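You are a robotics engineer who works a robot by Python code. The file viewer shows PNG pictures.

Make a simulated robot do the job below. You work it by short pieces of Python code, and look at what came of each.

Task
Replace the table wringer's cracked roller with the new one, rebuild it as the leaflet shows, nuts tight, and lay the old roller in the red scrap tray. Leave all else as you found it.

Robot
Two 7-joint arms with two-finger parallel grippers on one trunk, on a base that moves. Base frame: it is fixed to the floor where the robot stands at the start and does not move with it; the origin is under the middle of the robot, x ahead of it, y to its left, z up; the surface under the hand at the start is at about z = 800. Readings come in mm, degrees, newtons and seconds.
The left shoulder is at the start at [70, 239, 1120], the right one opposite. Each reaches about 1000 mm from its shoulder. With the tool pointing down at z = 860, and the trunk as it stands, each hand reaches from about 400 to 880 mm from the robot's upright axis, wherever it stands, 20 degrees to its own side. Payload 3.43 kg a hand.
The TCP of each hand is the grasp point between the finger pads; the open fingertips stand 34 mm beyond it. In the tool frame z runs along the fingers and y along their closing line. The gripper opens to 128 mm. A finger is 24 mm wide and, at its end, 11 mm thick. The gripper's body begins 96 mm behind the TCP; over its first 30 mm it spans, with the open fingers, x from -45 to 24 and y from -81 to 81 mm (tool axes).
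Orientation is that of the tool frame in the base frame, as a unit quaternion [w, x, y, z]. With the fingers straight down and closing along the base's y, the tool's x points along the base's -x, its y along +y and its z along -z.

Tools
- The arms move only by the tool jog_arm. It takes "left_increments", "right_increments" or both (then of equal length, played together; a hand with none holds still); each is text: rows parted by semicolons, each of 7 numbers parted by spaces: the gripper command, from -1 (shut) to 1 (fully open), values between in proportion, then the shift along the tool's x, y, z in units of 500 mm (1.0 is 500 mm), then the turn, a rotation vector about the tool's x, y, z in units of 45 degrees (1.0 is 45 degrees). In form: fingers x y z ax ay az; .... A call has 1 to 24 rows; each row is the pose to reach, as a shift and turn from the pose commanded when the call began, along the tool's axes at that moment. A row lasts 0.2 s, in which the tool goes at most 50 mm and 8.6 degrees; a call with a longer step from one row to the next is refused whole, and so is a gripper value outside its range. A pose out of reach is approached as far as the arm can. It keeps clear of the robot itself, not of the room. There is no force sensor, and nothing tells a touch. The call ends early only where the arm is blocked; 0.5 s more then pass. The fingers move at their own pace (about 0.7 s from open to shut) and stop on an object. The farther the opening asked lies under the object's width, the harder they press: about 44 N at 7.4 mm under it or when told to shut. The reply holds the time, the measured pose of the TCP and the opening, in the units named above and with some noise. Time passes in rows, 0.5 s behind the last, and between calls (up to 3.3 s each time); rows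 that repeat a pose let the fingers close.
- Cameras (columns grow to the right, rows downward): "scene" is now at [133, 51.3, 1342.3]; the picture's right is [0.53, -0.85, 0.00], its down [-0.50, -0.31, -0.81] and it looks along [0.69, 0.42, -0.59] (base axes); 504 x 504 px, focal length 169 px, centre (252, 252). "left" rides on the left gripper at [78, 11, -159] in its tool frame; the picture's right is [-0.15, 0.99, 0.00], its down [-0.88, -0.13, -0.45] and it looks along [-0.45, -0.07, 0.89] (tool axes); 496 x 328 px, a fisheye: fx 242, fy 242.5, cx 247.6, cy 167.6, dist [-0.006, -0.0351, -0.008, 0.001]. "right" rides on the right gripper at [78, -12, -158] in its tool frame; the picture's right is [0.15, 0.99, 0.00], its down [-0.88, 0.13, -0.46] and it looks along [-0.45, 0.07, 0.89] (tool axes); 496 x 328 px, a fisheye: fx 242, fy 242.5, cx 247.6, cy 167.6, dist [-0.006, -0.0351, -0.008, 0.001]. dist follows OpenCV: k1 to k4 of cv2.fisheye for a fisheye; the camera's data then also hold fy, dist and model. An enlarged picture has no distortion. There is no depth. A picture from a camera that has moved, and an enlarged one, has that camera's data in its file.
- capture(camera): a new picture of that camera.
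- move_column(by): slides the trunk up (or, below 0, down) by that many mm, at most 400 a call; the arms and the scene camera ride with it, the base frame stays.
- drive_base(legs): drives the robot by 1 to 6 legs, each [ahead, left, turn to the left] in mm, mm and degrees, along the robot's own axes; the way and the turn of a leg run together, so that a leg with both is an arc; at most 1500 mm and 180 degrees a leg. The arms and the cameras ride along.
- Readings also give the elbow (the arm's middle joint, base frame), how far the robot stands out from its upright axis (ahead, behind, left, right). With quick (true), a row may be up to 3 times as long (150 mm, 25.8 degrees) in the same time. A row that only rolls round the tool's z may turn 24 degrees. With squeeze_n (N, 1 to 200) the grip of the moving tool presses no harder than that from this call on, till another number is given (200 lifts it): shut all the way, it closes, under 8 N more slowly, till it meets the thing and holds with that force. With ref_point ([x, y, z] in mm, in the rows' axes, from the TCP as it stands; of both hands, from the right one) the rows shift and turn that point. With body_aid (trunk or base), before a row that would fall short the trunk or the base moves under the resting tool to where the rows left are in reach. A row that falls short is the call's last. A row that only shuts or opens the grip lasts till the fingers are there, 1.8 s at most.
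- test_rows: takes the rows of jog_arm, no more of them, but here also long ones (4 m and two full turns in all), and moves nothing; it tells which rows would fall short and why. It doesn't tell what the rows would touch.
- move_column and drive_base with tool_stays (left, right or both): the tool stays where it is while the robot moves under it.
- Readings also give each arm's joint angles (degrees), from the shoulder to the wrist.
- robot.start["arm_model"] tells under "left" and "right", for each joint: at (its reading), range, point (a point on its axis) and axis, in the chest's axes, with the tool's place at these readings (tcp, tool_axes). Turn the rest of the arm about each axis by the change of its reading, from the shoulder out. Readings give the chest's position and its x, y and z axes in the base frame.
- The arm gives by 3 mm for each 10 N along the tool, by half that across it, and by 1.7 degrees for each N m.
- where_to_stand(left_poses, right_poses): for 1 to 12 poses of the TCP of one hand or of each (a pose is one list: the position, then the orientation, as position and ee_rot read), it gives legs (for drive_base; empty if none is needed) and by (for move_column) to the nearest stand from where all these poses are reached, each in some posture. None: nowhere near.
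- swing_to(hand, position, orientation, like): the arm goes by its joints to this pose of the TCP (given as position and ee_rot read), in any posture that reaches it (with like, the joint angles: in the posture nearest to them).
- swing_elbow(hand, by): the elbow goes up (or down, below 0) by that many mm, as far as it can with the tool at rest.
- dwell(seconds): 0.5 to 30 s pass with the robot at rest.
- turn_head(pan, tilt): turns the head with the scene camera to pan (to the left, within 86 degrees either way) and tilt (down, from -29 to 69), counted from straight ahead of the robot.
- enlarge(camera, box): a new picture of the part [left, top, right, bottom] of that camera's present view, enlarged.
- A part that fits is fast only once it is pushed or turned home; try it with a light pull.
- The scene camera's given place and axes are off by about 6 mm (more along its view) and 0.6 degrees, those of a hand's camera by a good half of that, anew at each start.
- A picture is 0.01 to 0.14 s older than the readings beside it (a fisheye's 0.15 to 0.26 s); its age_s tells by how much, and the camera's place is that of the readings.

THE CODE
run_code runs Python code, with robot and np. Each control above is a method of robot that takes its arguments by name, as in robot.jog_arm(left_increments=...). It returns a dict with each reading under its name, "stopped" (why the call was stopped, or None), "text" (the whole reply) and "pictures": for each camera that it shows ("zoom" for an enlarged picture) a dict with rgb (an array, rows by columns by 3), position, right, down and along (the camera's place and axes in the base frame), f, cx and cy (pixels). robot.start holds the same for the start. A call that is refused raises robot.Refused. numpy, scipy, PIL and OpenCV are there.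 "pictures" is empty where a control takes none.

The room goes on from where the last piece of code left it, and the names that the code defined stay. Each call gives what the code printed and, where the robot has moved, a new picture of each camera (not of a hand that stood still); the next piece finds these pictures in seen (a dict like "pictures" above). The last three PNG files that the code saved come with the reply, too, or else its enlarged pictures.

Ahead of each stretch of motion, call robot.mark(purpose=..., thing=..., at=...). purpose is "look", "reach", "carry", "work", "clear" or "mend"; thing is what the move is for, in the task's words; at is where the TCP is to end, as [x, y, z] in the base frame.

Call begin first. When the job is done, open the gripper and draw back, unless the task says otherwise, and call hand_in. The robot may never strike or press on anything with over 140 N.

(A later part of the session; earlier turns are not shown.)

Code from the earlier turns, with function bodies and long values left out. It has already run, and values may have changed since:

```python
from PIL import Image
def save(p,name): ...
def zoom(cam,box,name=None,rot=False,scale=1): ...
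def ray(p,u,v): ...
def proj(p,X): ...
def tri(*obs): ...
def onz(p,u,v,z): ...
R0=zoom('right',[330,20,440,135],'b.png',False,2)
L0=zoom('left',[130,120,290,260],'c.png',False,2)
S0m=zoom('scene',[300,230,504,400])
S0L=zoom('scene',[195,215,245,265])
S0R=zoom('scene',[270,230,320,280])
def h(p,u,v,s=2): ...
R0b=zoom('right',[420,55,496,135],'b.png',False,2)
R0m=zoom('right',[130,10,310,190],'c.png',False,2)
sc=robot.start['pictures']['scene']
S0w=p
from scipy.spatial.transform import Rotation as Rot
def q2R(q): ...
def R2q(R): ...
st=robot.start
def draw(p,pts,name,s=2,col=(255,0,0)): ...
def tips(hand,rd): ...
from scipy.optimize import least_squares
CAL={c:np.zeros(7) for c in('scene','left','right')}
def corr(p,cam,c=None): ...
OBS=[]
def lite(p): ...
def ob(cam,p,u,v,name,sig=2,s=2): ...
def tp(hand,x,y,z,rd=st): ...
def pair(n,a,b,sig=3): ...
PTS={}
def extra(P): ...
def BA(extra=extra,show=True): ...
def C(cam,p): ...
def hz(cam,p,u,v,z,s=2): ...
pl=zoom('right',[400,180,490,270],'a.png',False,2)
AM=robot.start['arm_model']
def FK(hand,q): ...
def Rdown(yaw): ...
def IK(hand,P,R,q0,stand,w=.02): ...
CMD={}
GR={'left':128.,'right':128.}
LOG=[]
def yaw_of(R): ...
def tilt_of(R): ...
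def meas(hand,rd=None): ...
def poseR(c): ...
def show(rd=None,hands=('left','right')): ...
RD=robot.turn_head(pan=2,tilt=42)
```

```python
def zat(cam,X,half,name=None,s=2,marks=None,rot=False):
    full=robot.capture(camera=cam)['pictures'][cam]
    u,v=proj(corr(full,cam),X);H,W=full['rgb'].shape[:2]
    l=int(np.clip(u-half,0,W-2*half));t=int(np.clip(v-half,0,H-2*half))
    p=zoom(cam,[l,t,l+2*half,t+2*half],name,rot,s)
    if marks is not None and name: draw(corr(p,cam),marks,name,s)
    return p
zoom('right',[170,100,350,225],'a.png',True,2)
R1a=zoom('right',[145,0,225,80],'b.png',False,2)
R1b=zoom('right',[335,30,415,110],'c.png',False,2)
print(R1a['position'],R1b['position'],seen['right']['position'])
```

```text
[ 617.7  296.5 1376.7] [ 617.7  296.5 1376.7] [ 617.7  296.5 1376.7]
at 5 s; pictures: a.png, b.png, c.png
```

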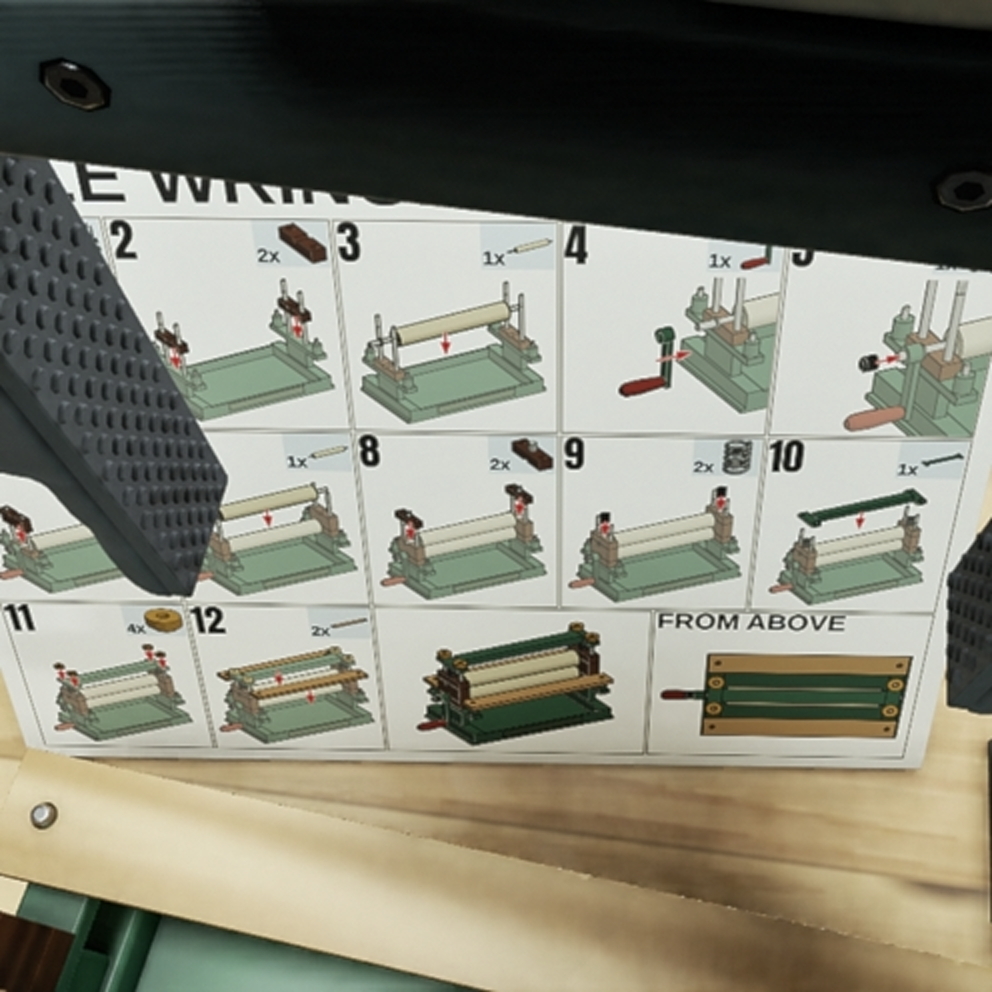

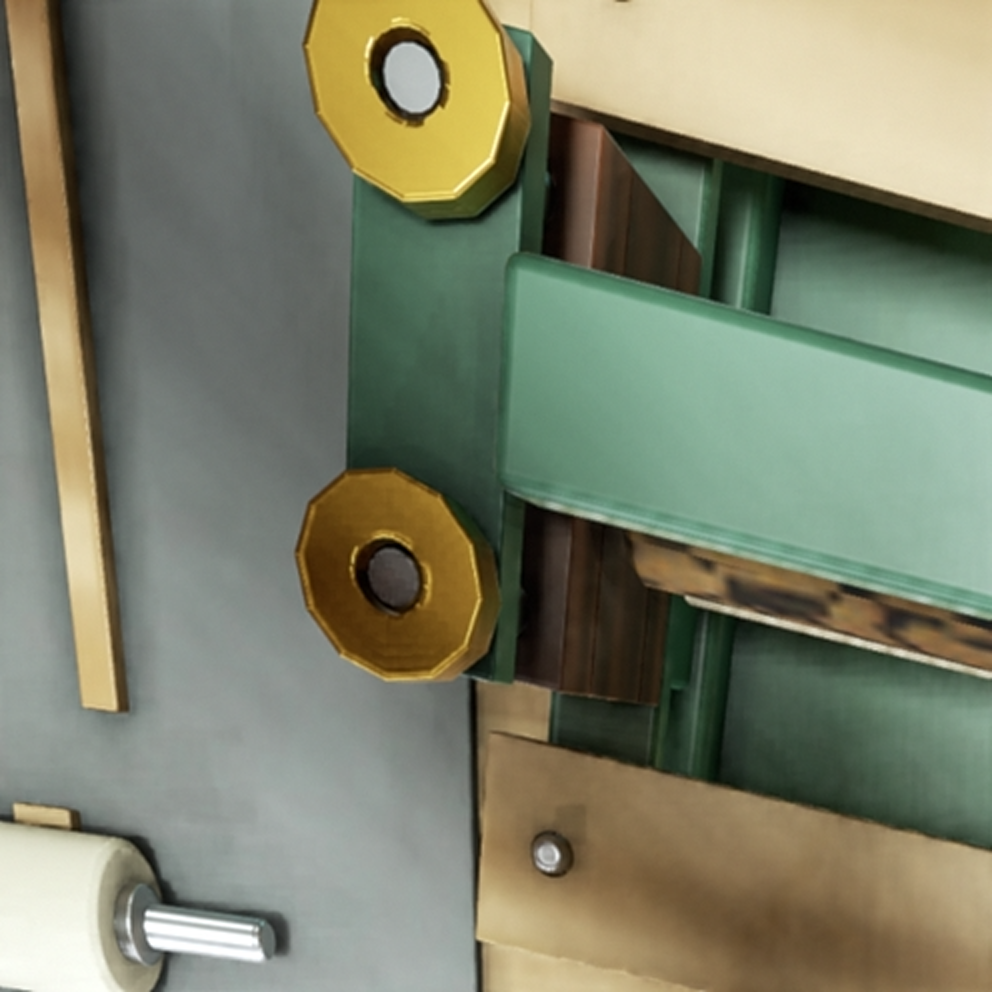

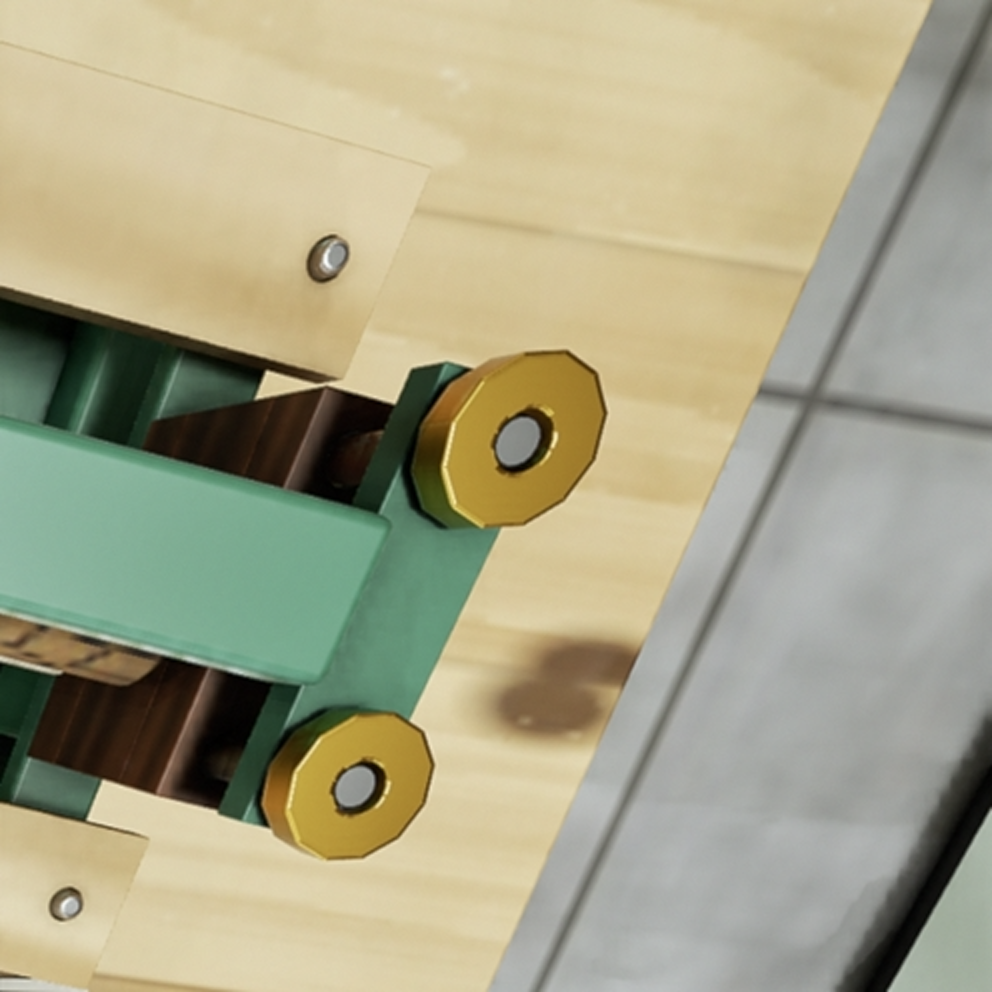

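```python
S1L=zoom('scene',[182,232,232,282],'a.png',False,2)
S1R=zoom('scene',[262,236,312,286],'b.png',False,2)
S1m=zoom('scene',[295,225,415,345],'c.png',False,2)
print(S1L['position'],S1R['position'],seen['scene']['position'])
```

```text
[ 153.   177.4 1433. ] [ 153.   177.4 1433. ] [ 153.   177.4 1433. ]
at 5 s; pictures: a.png, b.png, c.png
```

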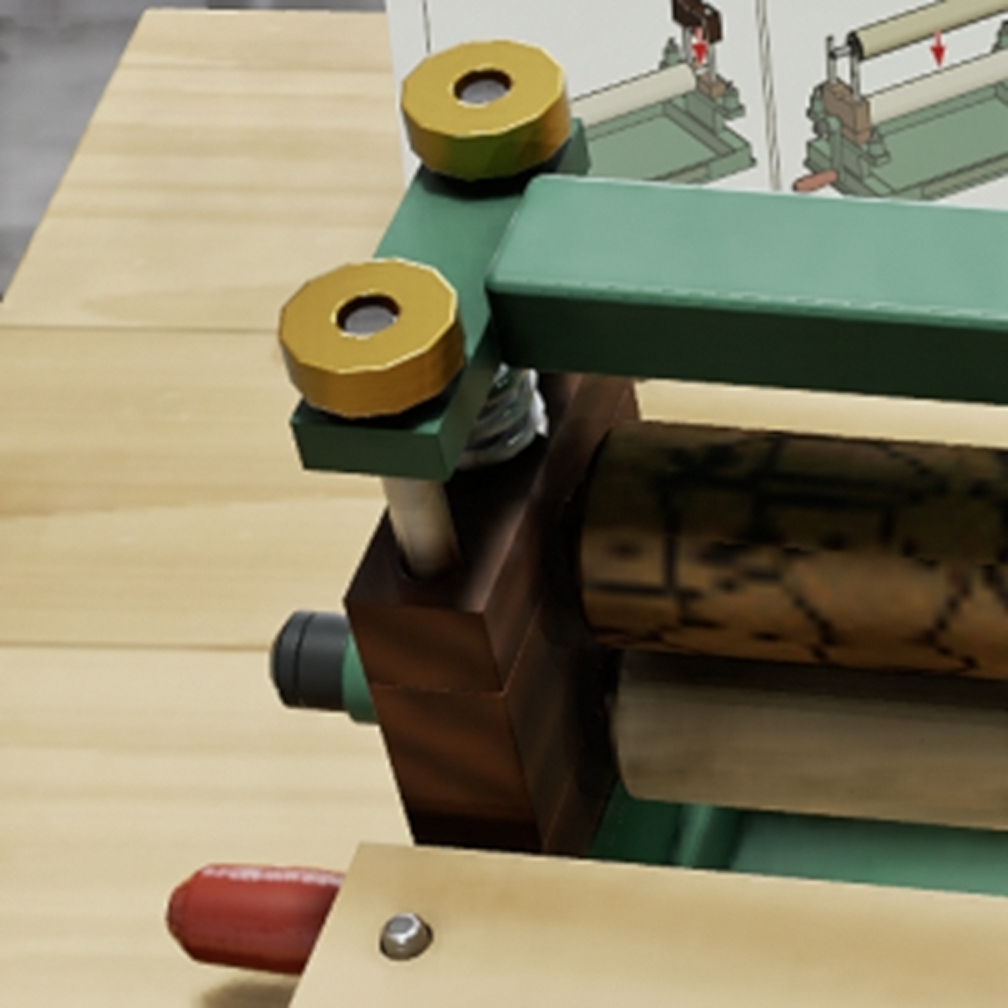

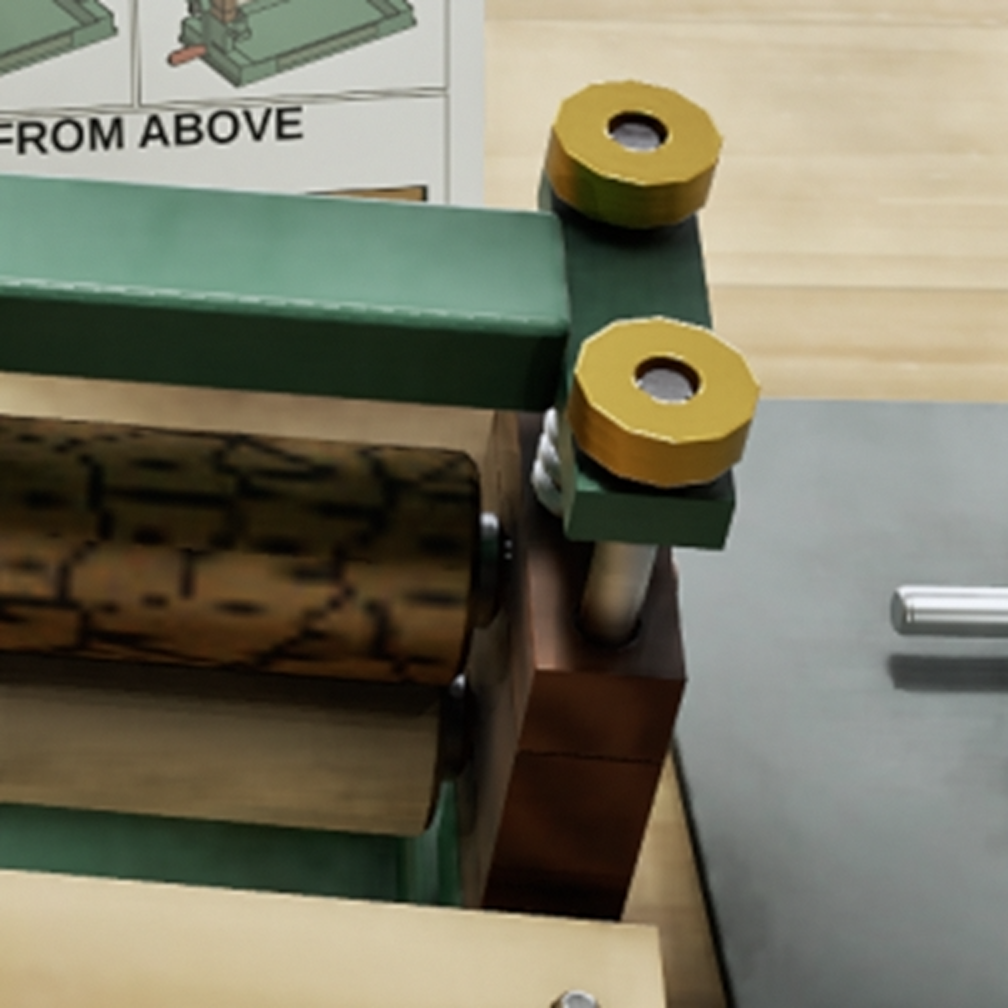

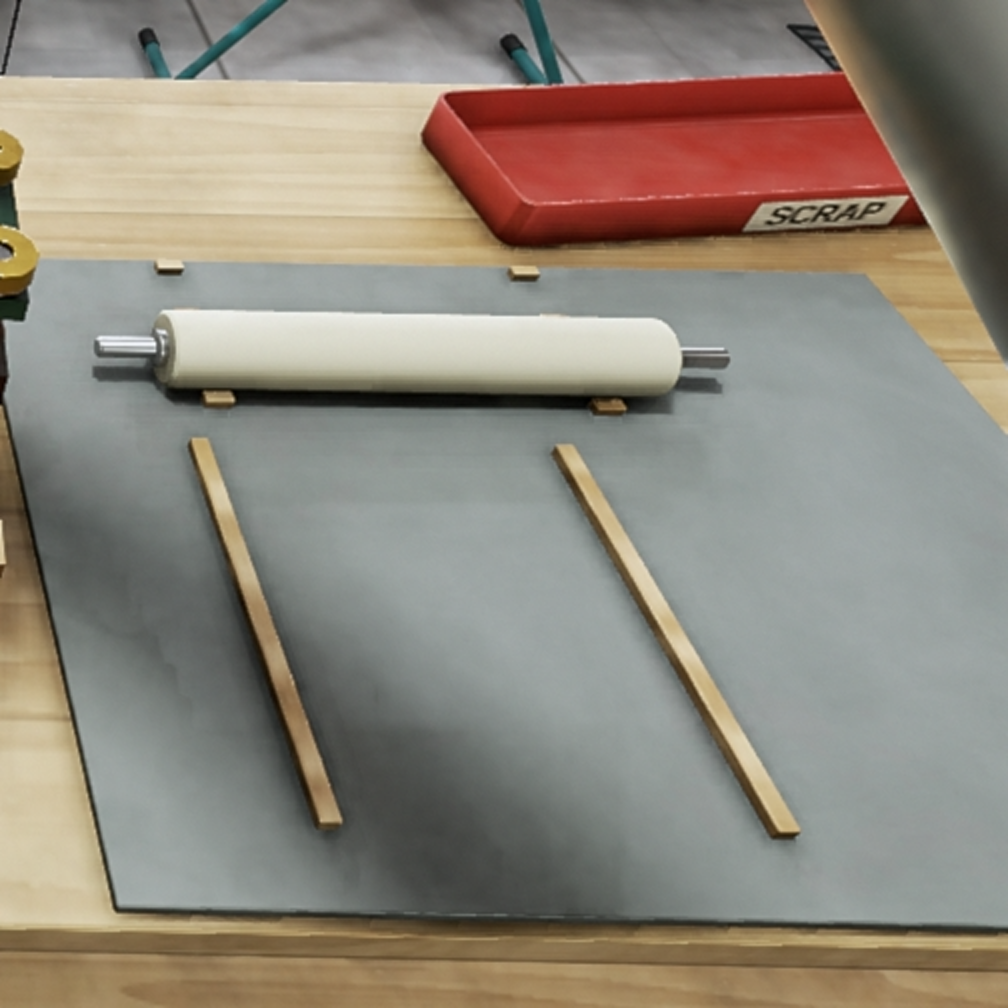

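```python
for n,uv in dict(nutFR=(409,74),nutBR=(390,574),pinBR=(548,854),beamFR=(516,262),beamBR=(507,484),capFRi=(603,124),C_b1f=(100,710),rollLtip=(268,940)).items(): ob('right',R1a,*uv,n,4)
for n,uv in dict(nutFL=(524,439),nutBL=(359,786),pinFL=(335,254),pinBL=(69,905),bFL1=(431,167),bFL2=(343,377),capFLi=(327,387),beamFL=(384,522),beamBL=(320,676)).items(): ob('right',R1b,*uv,n,4)
for n,uv in dict(nutFL=(370,315),nutBL=(485,87),pinFL=(403,927),bFL2=(358,845),capFLi=(486,614),capFL=(344,599),beamFL=(493,284),beamBL=(535,179)).items(): ob('scene',S1L,*uv,n,4)
for n,uv in dict(nutFR=(668,379),nutBR=(637,131),bFR2=(657,926),capFR=(686,679),capFRi=(535,669),plT=(735,503),plB=(725,549),beamFR=(565,326),beamBR=(558,215),rollLtip=(897,611)).items(): ob('scene',S1R,*uv,n,4)
for n,uv in dict(C_b1n=(328,823),C_b1f=(198,439),C_b2n=(786,832),C_b2f=(562,446),M_FL=(116,908),ch1=(169,263),ch2=(524,270),rollRtip=(728,358)).items(): ob('scene',S1m,*uv,n,3)
ob('scene',S0m,557,361,'rollRtip',3);ob('right',R0,148,864,'pinBR',3);ob('right',R0b,651,943,'pinBL',3)
ob('scene',S0L,225,512,'capFL',3);ob('scene',S0L,342,540,'capFLi',3);ob('scene',S0R,402,590,'capFRi',3);ob('left',L0,567,562,'capFL',4);ob('left',L0,481,584,'capFLi',4)
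OBS=[o for o in OBS if not(o[0]=='right' and isinstance(o[4],str) and o[4]=='bFL1' and abs(o[1]['position'][1])<10)]
VW={}
def vkey(cam,p): return (cam,)+tuple(np.round(p['position'],1))
def BA(extra=extra,show=True,only=None):
    names=sorted({o[4] for o in OBS if isinstance(o[4],str)})
    for n in names:
        if n not in PTS:
            oo=[(corr(o[1],o[0]),o[2],o[3]) for o in OBS if isinstance(o[4],str) and o[4]==n]
            PTS[n]=tri(*oo)[0] if len(oo)>1 else onz(*oo[0],1050)
    cams=['scene','left','right'];views=sorted({vkey(o[0],o[1]) for o in OBS})
    pri=np.array([[5,5,9,.5,.5,.5,.2],[3,3,6,.3,.3,.3,.2],[3,3,6,.3,.3,.3,.2]])
    vp=np.array([.5,.5,.5,.07,.07,.07])
    ci=np.array([cams.index(o[0]) for o in OBS]);vi=np.array([views.index(vkey(o[0],o[1])) for o in OBS])
    pi=np.array([names.index(o[4]) if isinstance(o[4],str) else -1 for o in OBS]);K=np.array([np.zeros(3) if isinstance(o[4],str) else o[4] for o in OBS])
    own=np.array([(not isinstance(o[4],str)) and o[0]!='scene' for o in OBS])
    Ms=Rot.from_matrix(np.array([np.c_[o[1]['right'],o[1]['down'],o[1]['along']] for o in OBS])).as_matrix()
    O=np.array([o[1]['position'] for o in OBS]);F=np.array([o[1]['f'] for o in OBS]);CC=np.array([[o[1]['cx'],o[1]['cy']] for o in OBS]);UV=np.array([[o[2],o[3]] for o in OBS]);SG=np.array([o[5] for o in OBS])
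    n0=21+3*len(names)
    def f(x):
        Cc=x[:21].reshape(3,7);Pp=x[21:n0].reshape(-1,3);V=x[n0:].reshape(-1,6)
        c=Cc[ci,:6]+V[vi]*(~own)[:,None]
        X=np.where(pi[:,None]>=0,Pp[pi],K)
        Y=np.einsum('nji,nj->ni',Ms,X-O)-c[:,:3]
        Y=Rot.from_rotvec(-np.radians(c[:,3:6])).apply(Y)
        uv=CC+(F*(1+Cc[ci,6]/100))[:,None]*Y[:,:2]/Y[:,2:]
        return np.r_[((uv-UV)/SG[:,None]).ravel(),(Cc/pri).ravel(),(V/vp).ravel(),extra(dict(zip(names,Pp)))]
    x0=np.r_[np.concatenate([CAL[c] for c in cams]),np.concatenate([PTS[n] for n in names]),np.concatenate([VW.get(v,np.zeros(6)) for v in views])]
    s=least_squares(f,x0,loss='soft_l1',x_scale='jac',max_nfev=40);x=s.x
    for i,c in enumerate(cams):CAL[c]=x[7*i:7*i+7]
    for i,n in enumerate(names):PTS[n]=x[21+3*i:24+3*i]
    for i,v in enumerate(views):VW[v]=x[n0+6*i:n0+6*i+6]
    sd=np.sqrt(np.diag(np.linalg.pinv(s.jac.T@s.jac)))
    if show:
        for i,c in enumerate(cams):print(c,np.round(CAL[c],2).tolist(),np.round(sd[7*i:7*i+7],2).tolist())
        for i,n in enumerate(names):
            if only is None or n.startswith(only):print(n,PTS[n],sd[21+3*i:24+3*i])
        print('cost',round(s.cost,1),[(o[0],o[4] if isinstance(o[4],str) else 'tip',np.round(s.fun[2*i:2*i+2],1).tolist()) for i,o in enumerate(OBS) if np.abs(s.fun[2*i:2*i+2]).max()>1.8])
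        print('views max',np.round(np.abs(x[n0:].reshape(-1,6)).max(0),2).tolist())
BA()
```

```text
scene [-7.18, 2.88, 4.74, -0.49, -0.05, -0.39, -0.02] [1.93, 1.96, 1.44, 0.2, 0.15, 0.09, 0.2]
left [-1.8, -0.74, 8.43, -0.03, 0.08, -0.03, 0.01] [1.1, 0.92, 1.12, 0.22, 0.27, 0.22, 0.2]
right [-0.65, 6.44, -4.86, 0.14, 0.3, -0.09, 0.02] [0.73, 0.84, 1.02, 0.21, 0.15, 0.12, 0.19]
C_b1f [721.2  37.9 812.2] [1.6 1.1 1.9]
C_b1n [515.5 -22.8 812.1] [1.4 1.1 1.9]
C_b2f [ 778.5 -153.9  812.1] [2.2 1.5 1.9]
C_b2n [ 572.6 -214.9  812.1] [1.6 1.5 1.9]
M_BL [838.  177.  801.7] [2.8 1.9 2.4]
M_FL [453.8  62.1 801.7] [1.5 1.2 2.3]
T_FL [274.3 641.7 798.2] [1.6 2.1 2.5]
T_knotL [485.4 558.6 798.3] [3.1 3.1 2.6]
T_knotR [430.1 220.5 798.2] [2.3 2.8 2.5]
axLR [614.4 159.4 920.2] [1.5 1.  2. ]
axUR [614.4 159.4 964.4] [1.5 1.  1.8]
bFL1 [445.  485.2 934.2] [0.9 1.  1. ]
bFL2 [487.1 494.2 934.1] [1. 1. 1.]
bFR1 [516.7 141.2 934.1] [1.  1.  1.1]
bFR2 [559.  149.5 934.2] [1.  0.7 1. ]
beamBL [ 562.7  478.7 1039.2] [1.  1.2 1.4]
beamBR [ 622.4  193.8 1039.1] [0.8 0.8 0.9]
beamFL [ 534.8  472.1 1038.8] [0.9 1.1 1.3]
beamFR [ 594.   187.7 1039.2] [0.8 0.7 0.9]
capFL [501.  493.6 986.1] [1.2 1.1 1.3]
capFLi [505.8 468.6 985.8] [0.9 1.  1.1]
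capFR [570.9 155.2 986.6] [0.9 0.7 1. ]
capFRi [564.9 179.9 986. ] [0.9 0.7 1.1]
ch1 [860.4  58.8 812.5] [3.8 1.4 4.4]
ch2 [ 921.4 -151.1  814.3] [5.2 2.6 5.4]
nutBL [ 577.4  496.2 1045.5] [0.9 1.  0.9]
nutBR [ 641.8  182.6 1045.6] [0.8 0.6 0.8]
nutFL [ 514.6  483.4 1045.7] [0.8 0.9 0.9]
nutFR [ 579.3  169.7 1045.4] [0.7 0.6 0.8]
pinBL [622.9 506.1 936.7] [1.3 2.4 3.2]
pinBR [687.1 191.6 936.9] [1.1 0.9 2.2]
pinFL [469.6 474.4 937.7] [0.9 1.  1.1]
pinFR [534.4 160.7 937.7] [0.9 0.7 1.1]
plB [ 570.6  154.4 1019.7] [0.8 0.7 0.9]
plT [ 571.4  155.  1030.1] [0.8 0.7 0.9]
rollLtip [758.1  99.  828.3] [1.8 1.  2.3]
rollRtip [ 854.7 -240.8  833.7] [13.8  7.4 11. ]
cost 18.4 []
views max [0.47, 0.26, 0.17, 0.01, 0.06, 0.03]
at 5 s; pictures: none, as the robot has not moved
```

```python
def W(p=None,yaw=None,g=None,v=None,tilt=None,z=None,hold=0,w=None): return dict(p=p,yaw=yaw,g=g,v=v,tilt=tilt,z=z,hold=hold,w=w)
def plan(hand,wps,v=44,w=8.2,start=None):
    cur=np.r_[CMD[hand],GR[hand]] if start is None else np.array(start,float)
    rows=[];K=[cur];L=[0]
    def flush():
        nonlocal K,L
        if len(K)>1:
            T=L[-1];Ka=np.array(K)
            if T<=1.0: ss=[T]
            else:
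                n=int(np.ceil(T+1));wt=np.ones(n);wt[0]=wt[-1]=.5;ss=np.cumsum(wt)/wt.sum()*T
            for s in ss: rows.append(np.array([np.interp(s,L,Ka[:,j]) for j in range(7)]))
        K=[K[-1]];L=[0]
    for wp in wps:
        n=K[-1].copy()
        if wp['p'] is not None:n[:len(wp['p'])]=wp['p']
        if wp['z'] is not None:n[2]=wp['z']
        if wp['yaw'] is not None:n[3]=wp['yaw']
        if wp['tilt'] is not None:n[4:6]=wp['tilt']
        if wp['g'] is not None:n[6]=wp['g']
        d=n-K[-1];l=max(np.linalg.norm(d[:3])/(wp['v'] or v),np.linalg.norm(d[3:6])/(wp['w'] or w))
        if l<1e-6:
            flush();K=[n];rows.append(n.copy())
        else: K.append(n);L.append(L[-1]+l)
        if wp['hold']:
            flush()
            rows.extend([n.copy() for i in range(wp['hold'])])
    flush();return rows
def rowtext(c0,rows):
    R0_=poseR(c0);out=[];prev=np.zeros(3)
    for r in rows:
        d=R0_.T@(r[:3]-c0[:3]);rv=Rot.from_matrix(R0_.T@poseR(r)).as_rotvec();a=np.linalg.norm(rv)
        out.append(' '.join('%.6f'%x for x in np.r_[np.clip(r[6]/64-1,-1,1),d/500,np.degrees(rv)/45]))
    return '; '.join(out)
def go(left=None,right=None,test=False,pr=True,**kw):
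    global RD
    P={k:list(v) for k,v in(('left',left),('right',right)) if v is not None}
    n=max(len(v) for v in P.values())
    for v in P.values(): v.extend([v[-1]]*(n-len(v)))
    nc=int(np.ceil(n/24));m=int(np.ceil(n/nc))
    if test:
        r=robot.test_rows(**{k+'_increments':rowtext(CMD[k],v[::nc] if nc>1 else v) for k,v in P.items()});print(n,r['text']);return
    for i in range(0,n,m):
        RD=robot.jog_arm(**{k+'_increments':rowtext(CMD[k],v[i:i+m]) for k,v in P.items()},**kw)
        for k,v in P.items():
            e=v[i:i+m][-1];CMD[k]=e[:6].copy();GR[k]=e[6]
        LOG.append(({k:CMD[k].copy() for k in CMD},{k:v for k,v in RD.items() if k!='pictures'}))
        if RD['stopped']:
            print('STOPPED',RD['text']);show();raise RuntimeError('stopped')
    if pr:show(hands=tuple(P))
CMD['right']=np.array([690.9,327.6,1217.6,15.4,0,0.])
NUT={k:PTS['nut'+k].copy() for k in('FL','BL','FR','BR')}
rr=plan('right',[W([*NUT['FR'][:2],1135],yaw=-72,g=60)])
go(right=rr,test=True)
print(IK('left',[*NUT['FL'][:2],1140],Rdown(-60),np.array([100,45,-85,106,85,-95,0.]),(20,135,15.4,1220)))
```

```text
12 every row is in reach
(array([ 101.3,   40.3,  -81.8,  104. ,  102.6, -102.7,   -9.7]), np.float64(0.002150162247978545), array([ 281.4,  714.6, 1295.1]))
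at 5 s; pictures: scene
```

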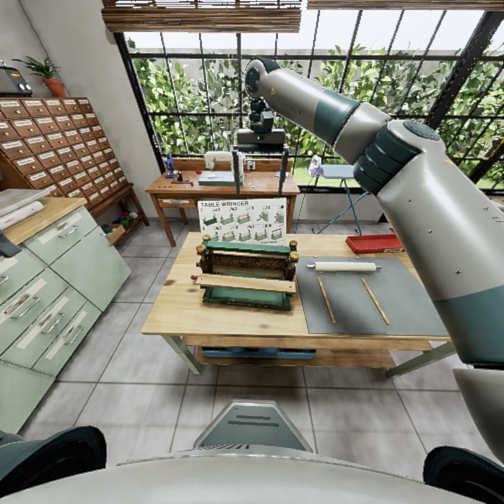

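```python
robot.mark(purpose='reach',thing='front right nut',at=[579,170,1135])
go(right=rr)
robot.mark(purpose='reach',thing='front left nut',at=[515,483,1145])
RD=robot.swing_to(hand='left',position=[514.6,483.4,1145],orientation=R2q(Rdown(-72)),like=[103,41,-84,104,100,-100,-22])
CMD['left']=np.array([514.6,483.4,1145,-72,0,0.]);show();print(RD['text'])
```

```text
t 8.3 stopped None chest [20.0, 136.2, 1220.6] base [17.6, 131.2, 15.6]
  right [577.9, 170.3, 1137.2, -72.0, -0.4, -0.3] err [-1.43, 0.58, 2.2, -0.02, -0.36, -0.3] w 60.2 j [113, 31, -96, 106, -70, 90, -18]
t 13.7 stopped None chest [21.6, 134.3, 1216.9] base [17.6, 131.2, 15.6]
  left [515.1, 482.7, 1144.8, -72.0, 0.1, 0.1] err [0.5, -0.7, -0.2, -0.02, 0.07, 0.09] w 128.1 j [103, 40, -83, 104, 104, -103, -21]
  right [578.1, 168.4, 1136.4, -72.2, 0.1, 0.2] err [-1.23, -1.32, 1.4, -0.18, 0.14, 0.19] w 60.2 j [114, 31, -97, 106, -70, 89, -18]
clock: 13.7
left_position: [515.1, 482.7, 1144.8]
left_ee_rot: [-0.001, 0.588, 0.809, 0.0]
left_grip_width: 128.1
left_joint angles: [103.4, 40.2, -82.7, 104.5, 104.0, -102.8, -20.9]
left_elbow: [279.9, 717.4, 1301.3]
right_position: [578.1, 168.4, 1136.4]
right_ee_rot: [-0.002, 0.589, 0.808, 0.0]
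right_grip_width: 60.2
right_joint angles: [113.5, 30.9, -97.0, 106.5, -69.5, 89.3, -18.4]
right_elbow: [540.9, -171.0, 1367.8]
trunk travel left (down, up): [-700.0, 240.0]
robot x, y, heading: [17.6, 131.2, 15.6]
stands out: [654.0, 299.0, 566.0, 501.0]
chest position: [21.6, 134.3, 1216.9]
chest axes: [[0.9642, 0.2652, -0.0043], [-0.2652, 0.9642, -0.0003], [0.0041, 0.0014, 1.0]]
head pan, tilt: [2.0, 42.0]
at 14 s; pictures: scene, right, left
```

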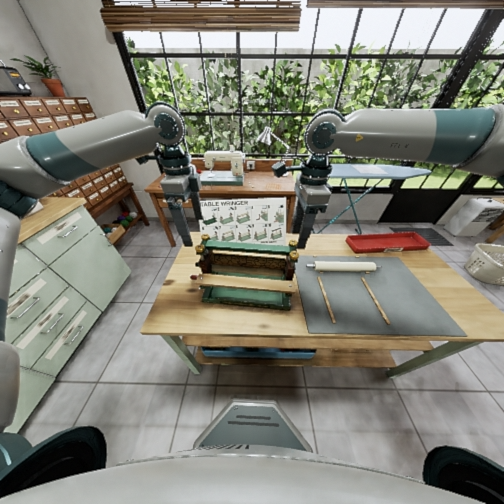

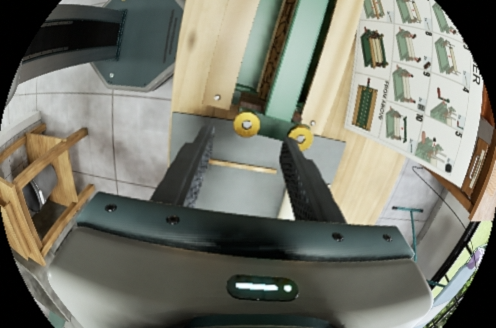

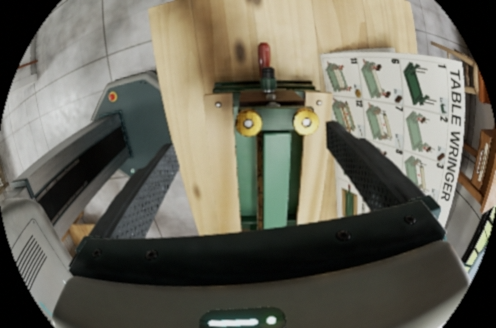

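```python
R2=zoom('right',[208,72,324,188]);draw(C('right',R2),[PTS[n] for n in PTS],'a.png')
L2=zoom('left',[210,70,326,186]);draw(C('left',L2),[PTS[n] for n in PTS],'b.png')
for n in('nutFR','nutBR','pinFR','pinBR'):print(n,proj(C('right',R2),PTS[n])*2+.5)
for n in('nutFL','nutBL','pinFL','pinBL'):print(n,proj(C('left',L2),PTS[n])*2+.5)
```

```text
nutFR [341.3 457.8]
nutBR [777.7 571.7]
pinFR [ 98.3 230.7]
pinBR [881.7 445. ]
nutFL [323.6 481.4]
nutBL [796.  465.2]
pinFL [ 77.2 324.9]
pinBL [915.9 291.7]
at 14 s; pictures: a.png, b.png
```

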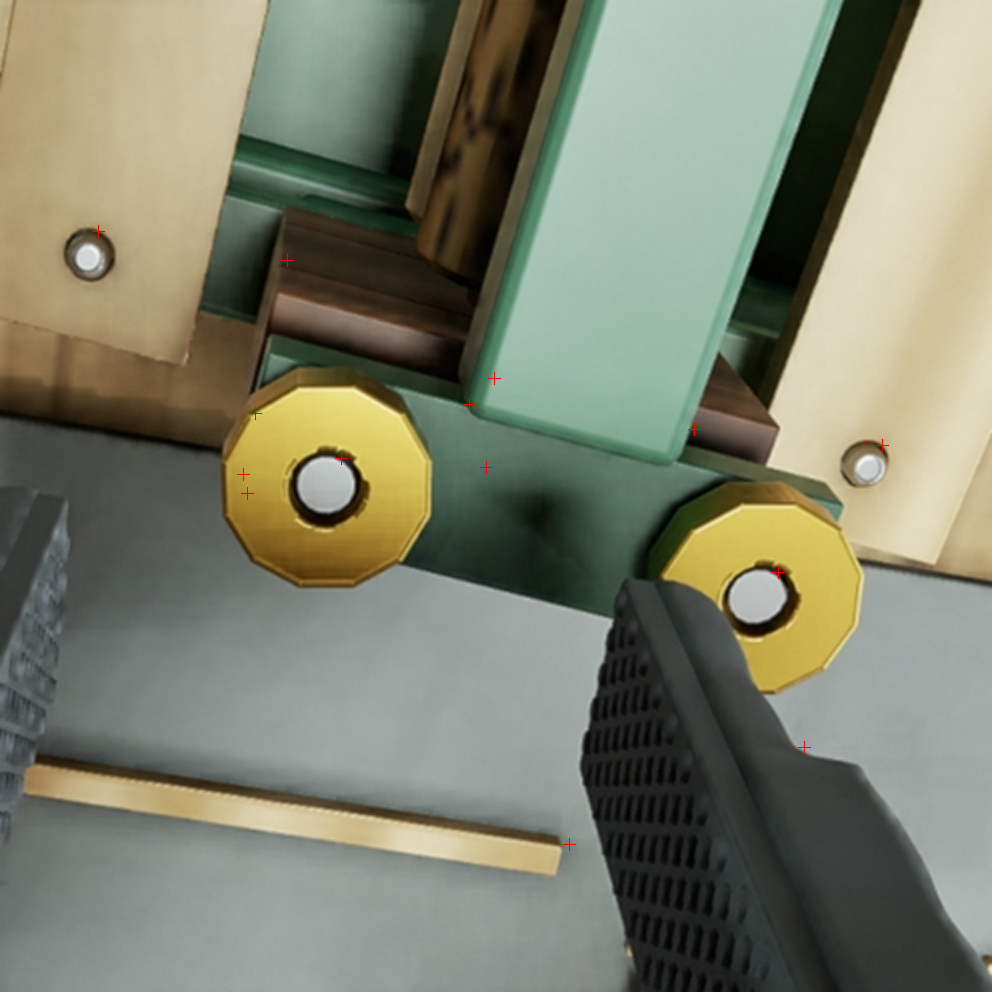

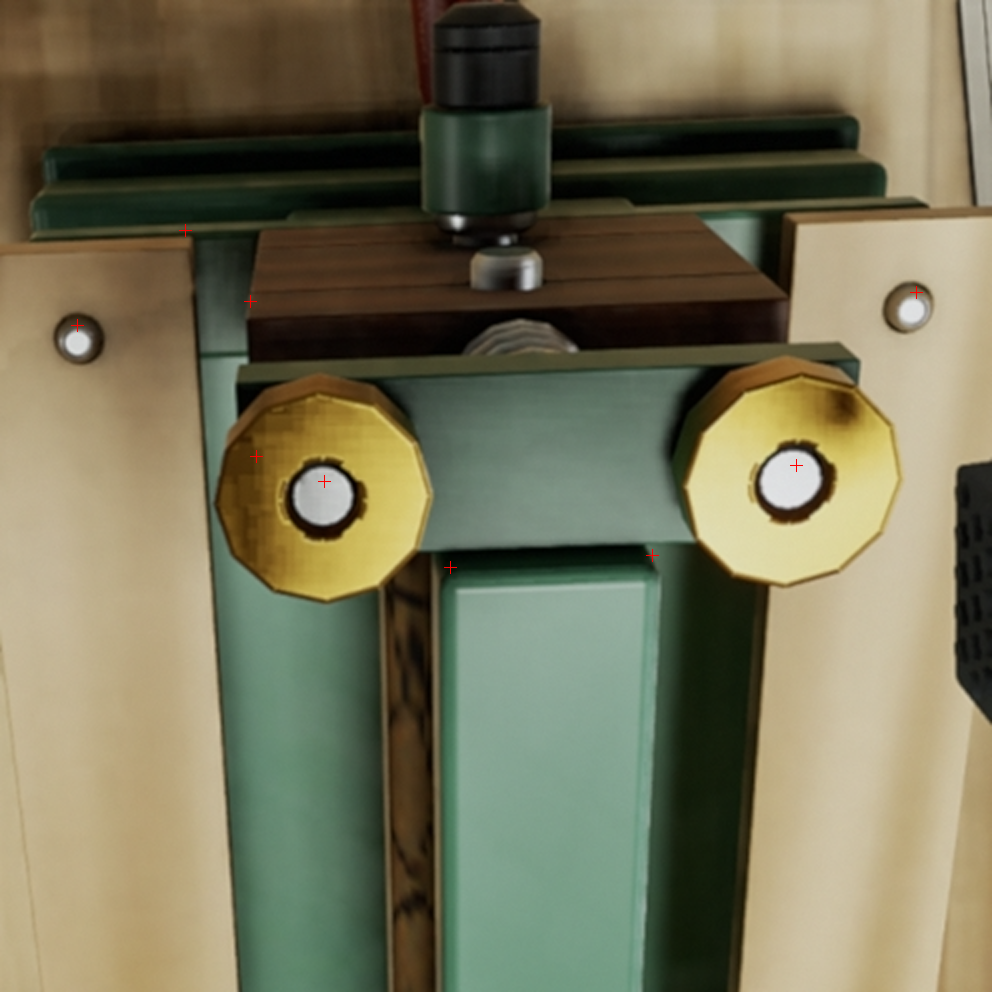

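```python
for n,uv in dict(nutFR=(327,487),nutBR=(760,599),pinFR=(87,258),pinBR=(869,468),capFRi=(277,293),capBRi=(779,427),beamFR=(481,409),beamBR=(671,456),C_b1f=(558,860)).items(): ob('right',R2,*uv,n,4 if n[:4]in('beam','C_b1') else 2.5)
for n,uv in dict(nutFL=(324,498),nutBL=(793,480),pinFL=(76,342),pinBL=(912,310),capFL=(247,319),bFL2=(191,248),beamFL=(453,586),beamBL=(652,577)).items(): ob('left',L2,*uv,n,4 if n[:4]in('beam',) else 2.5)
ob('right',R1a,563,690,'capBRi',4)
BA(only=('nut','pin','beam','pl','cap','T_FL','ax'))
S2L=zoom('scene',[160,205,230,275]);draw(C('scene',S2L),tips('left',RD)+[PTS['nutFL'],PTS['nutBL']],'a.png')
S2R=zoom('scene',[270,205,340,275]);draw(C('scene',S2R),tips('right',RD)+[PTS['nutFR'],PTS['nutBR']],'b.png');RD2=RD
```

```text
scene [-5.03, 2.11, 4.49, -0.57, -0.16, -0.39, -0.05] [1.79, 1.88, 1.49, 0.19, 0.15, 0.09, 0.2]
left [-0.9, -0.31, 7.93, 0.1, -0.24, -0.02, -0.02] [1.04, 0.82, 1.13, 0.2, 0.24, 0.19, 0.2]
right [-0.68, 6.73, -5.05, 0.34, 0.33, -0.15, 0.01] [0.65, 0.73, 0.95, 0.16, 0.13, 0.11, 0.19]
T_FL [273.6 639.6 800.2] [1.6 1.9 2.4]
axLR [613.3 158.3 921.4] [1.4 1.  1.9]
axUR [613.4 158.3 965.5] [1.4 1.  1.7]
beamBL [ 562.   476.6 1040.5] [0.7 0.8 1.1]
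beamBR [ 621.3  192.6 1039.9] [0.8 0.7 0.9]
beamFL [ 534.4  470.3 1039.8] [0.7 0.7 1. ]
beamFR [ 593.4  186.4 1040. ] [0.7 0.6 0.9]
capBRi [650.2 195.6 984.7] [1.  0.8 3.1]
capFL [499.8 491.7 987.3] [0.7 0.7 0.9]
capFLi [505.1 466.9 986.7] [0.8 0.8 1. ]
capFR [570.1 154.  987.7] [0.8 0.7 0.9]
capFRi [564.5 178.4 986.9] [0.7 0.6 1. ]
nutBL [ 576.5  494.7 1046.2] [0.7 0.7 0.8]
nutBR [ 640.8  181.5 1046.3] [0.6 0.6 0.7]
nutFL [ 514.   481.8 1046.4] [0.6 0.6 0.7]
nutFR [ 578.7  168.6 1046.2] [0.6 0.6 0.7]
pinBL [621.4 503.6 937.8] [1.  1.  1.6]
pinBR [686.  190.5 938. ] [0.9 0.7 1.8]
pinFL [468.6 472.5 939. ] [0.7 0.7 0.9]
pinFR [533.6 159.3 939.1] [0.7 0.6 0.9]
plB [ 569.9  153.2 1020.7] [0.7 0.7 0.9]
plT [ 570.7  153.8 1031.1] [0.7 0.6 0.9]
cost 32.7 []
views max [1.1, 1.82, 0.45, 0.1, 0.1, 0.02]
at 14 s; pictures: a.png, b.png
```

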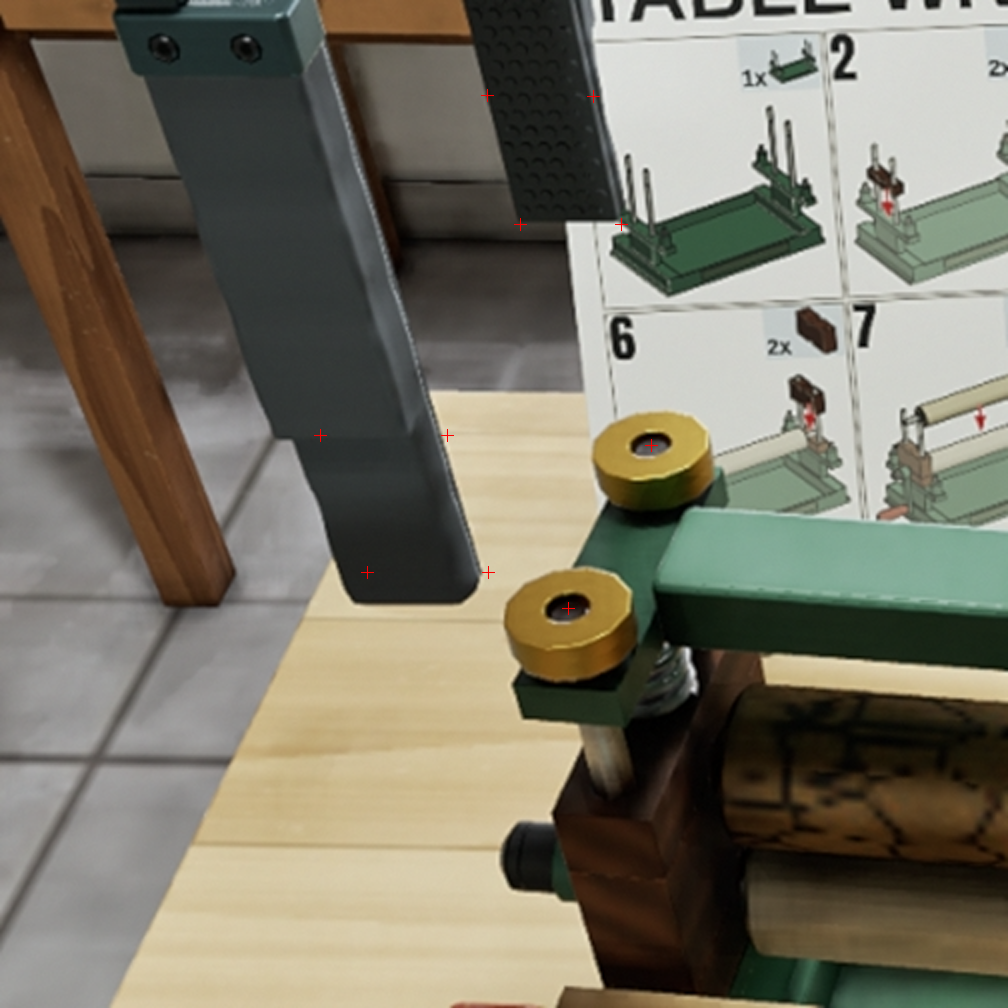

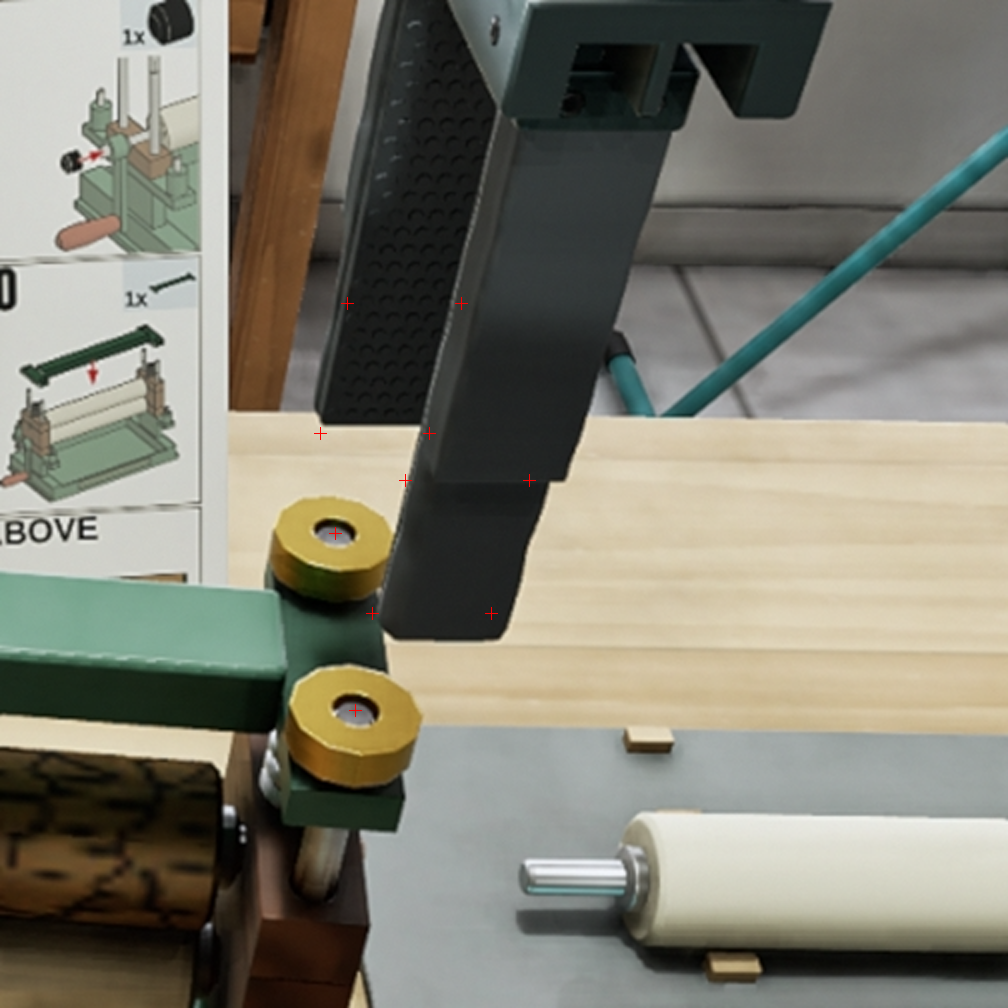

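```python
ob('scene',S2L,521,220,tp('left',12,64,34,RD2),5);ob('scene',S2L,620,220,tp('left',-12,64,34,RD2),5)
ob('scene',S2R,323,424,tp('right',12,30.1,34,RD2),5)
for n,uv in dict(nutFL=(568,607),nutBL=(652,445)).items(): ob('scene',S2L,*uv,n,2.5)
for n,uv in dict(nutFR=(355,710),nutBR=(335,533),rollLtip=(523,877)).items(): ob('scene',S2R,*uv,n,2.5)
BA(only=('nut','beam'))
def CV(cam,p):
    c=CAL[cam].copy();c[:6]+=VW.get(vkey(cam,p),0);return corr(p,cam,c)
def flats(cam,p,c,vs,z):
    q=CV(cam,p);c=onz(*h(q,*c),z);o=[]
    for v in vs:
        d=onz(*h(q,*v),z)-c;o.append((round(np.hypot(*d[:2]),1),round((np.degrees(np.arctan2(d[1],d[0]))+15)%30,1)))
    return np.array(o).tolist()
print('FR',flats('right',R2,(327,487),[(432,462),(432,514),(355,587),(301,587),(222,511),(223,459)],1046.3))
print('BR',flats('right',R2,(760,599),[(864,574),(858,624),(826,668),(776,692),(800,502),(748,502)],1046.3))
print('FL',flats('left',L2,(324,498),[(432,495),(420,547),(380,586),(328,602),(274,590),(216,502)],1046.3))
print('BL',flats('left',L2,(793,480),[(902,478),(883,530),(841,571),(785,587),(697,535),(802,375)],1046.3))
c=np.r_[CMD['right'],60]
for dz in(0,.3):
    rows=[c+[0,0,dz*i,-23.5*i,0,0,0] for i in range(1,8)]
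    try: print(robot.test_rows(right_increments=rowtext(CMD['right'],rows))['text'])
    except Exception as e: print(e)
```

```text
scene [-5.33, 2.48, 4.65, -0.56, -0.14, -0.4, -0.05] [1.67, 1.83, 1.43, 0.18, 0.14, 0.08, 0.2]
left [-0.93, -0.31, 8.09, 0.12, -0.23, -0.02, -0.02] [1.02, 0.82, 1.1, 0.2, 0.23, 0.19, 0.2]
right [-0.68, 6.63, -4.84, 0.33, 0.33, -0.15, 0.02] [0.64, 0.74, 0.91, 0.16, 0.13, 0.11, 0.19]
beamBL [ 562.   476.7 1040.2] [0.7 0.7 1. ]
beamBR [ 621.2  192.7 1039.6] [0.8 0.6 0.9]
beamFL [ 534.3  470.3 1039.5] [0.7 0.7 1. ]
beamFR [ 593.4  186.5 1039.7] [0.6 0.6 0.8]
nutBL [ 576.5  494.7 1045.8] [0.6 0.6 0.7]
nutBR [ 640.8  181.5 1046. ] [0.6 0.5 0.7]
nutFL [ 513.9  481.8 1046.1] [0.6 0.6 0.7]
nutFR [ 578.7  168.7 1045.9] [0.6 0.5 0.7]
cost 34.1 []
views max [1.03, 1.96, 0.44, 0.1, 0.09, 0.02]
FR [[14.8, 25.3], [15.0, 26.8], [15.0, 26.8], [14.9, 27.4], [14.9, 24.8], [14.7, 26.1]]
BR [[14.7, 26.2], [14.8, 26.9], [14.9, 26.8], [14.7, 26.4], [14.7, 25.5], [14.5, 23.9]]
FL [[14.7, 26.1], [15.0, 26.8], [14.8, 26.3], [14.9, 26.6], [14.9, 26.6], [14.8, 26.7]]
BL [[14.7, 25.5], [14.9, 26.3], [15.2, 26.6], [15.2, 26.7], [14.5, 26.6], [14.2, 26.1]]
every row is in reach
every row is in reach
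at 14 s; pictures: scene
```

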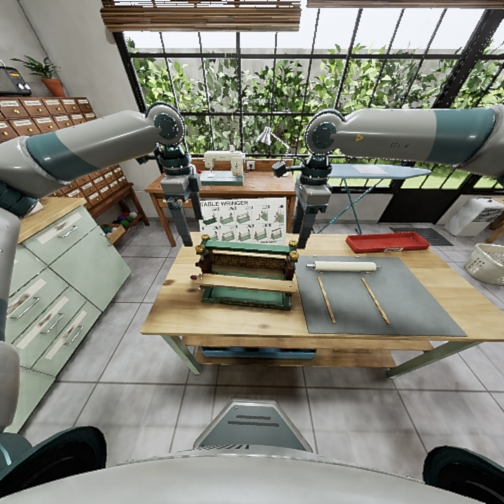

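```python
CMD['right'][:3]+=[-1.2,-.4,1.3]
NUT={k:PTS['nut'+k].copy() for k in('FL','BL','FR','BR')}
robot.mark(purpose='reach',thing='front nuts',at=[579,169,1090])
go(left=plan('left',[W([*NUT['FL'][:2],1090],yaw=-213.3,g=44)],w=19),right=plan('right',[W([*NUT['FR'][:2],1090],yaw=-243.3,g=44)],w=21),quick=True)
```

```text
t 17.0 stopped None chest [21.6, 135.3, 1214.4] base [17.6, 131.2, 15.6]
  left [516.3, 481.6, 1090.3, 146.6, 0.0, 0.1] err [2.38, -0.23, 0.3, -0.05, 0.03, 0.11] w 43.8 j [96, 41, -81, 107, 98, -101, -161]
  right [577.7, 168.5, 1089.7, 116.7, -0.1, 0.3] err [-0.95, -0.15, -0.3, -0.04, -0.07, 0.32] w 44.3 j [127, 26, -122, 109, -62, 68, 147]
at 17 s; pictures: scene, right, left
```

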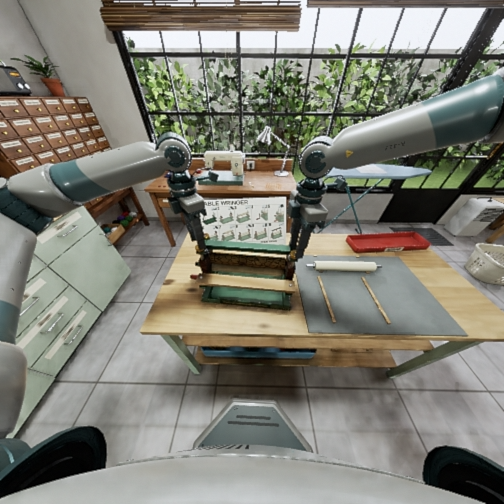

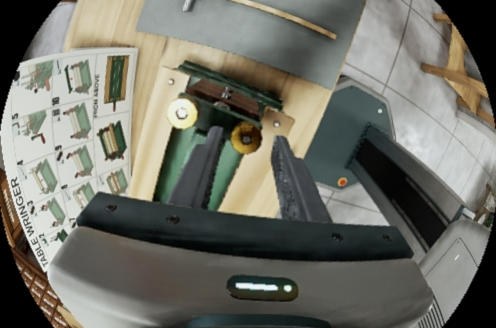

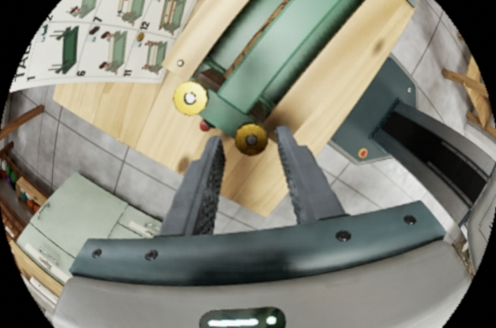

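```python
RD3=RD
R3=zoom('right',[160,55,300,195]);draw(C('right',R3),[PTS[n] for n in PTS]+tips('right',RD),'a.png')
L3=zoom('left',[160,45,300,185]);draw(C('left',L3),[PTS[n] for n in PTS]+tips('left',RD),'b.png')
S3R=zoom('scene',[270,225,320,275]);S3L=zoom('scene',[180,222,230,272])
a=draw(C('scene',S3L),tips('left',RD)+[PTS['nutFL'],PTS['nutBL']],'t.png');b=draw(C('scene',S3R),tips('right',RD)+[PTS['nutFR'],PTS['nutBR']],'t.png')
import os;os.remove('t.png');Image.fromarray(np.hstack([a,b])).save('c.png')
```

```text
at 17 s; pictures: a.png, b.png
```

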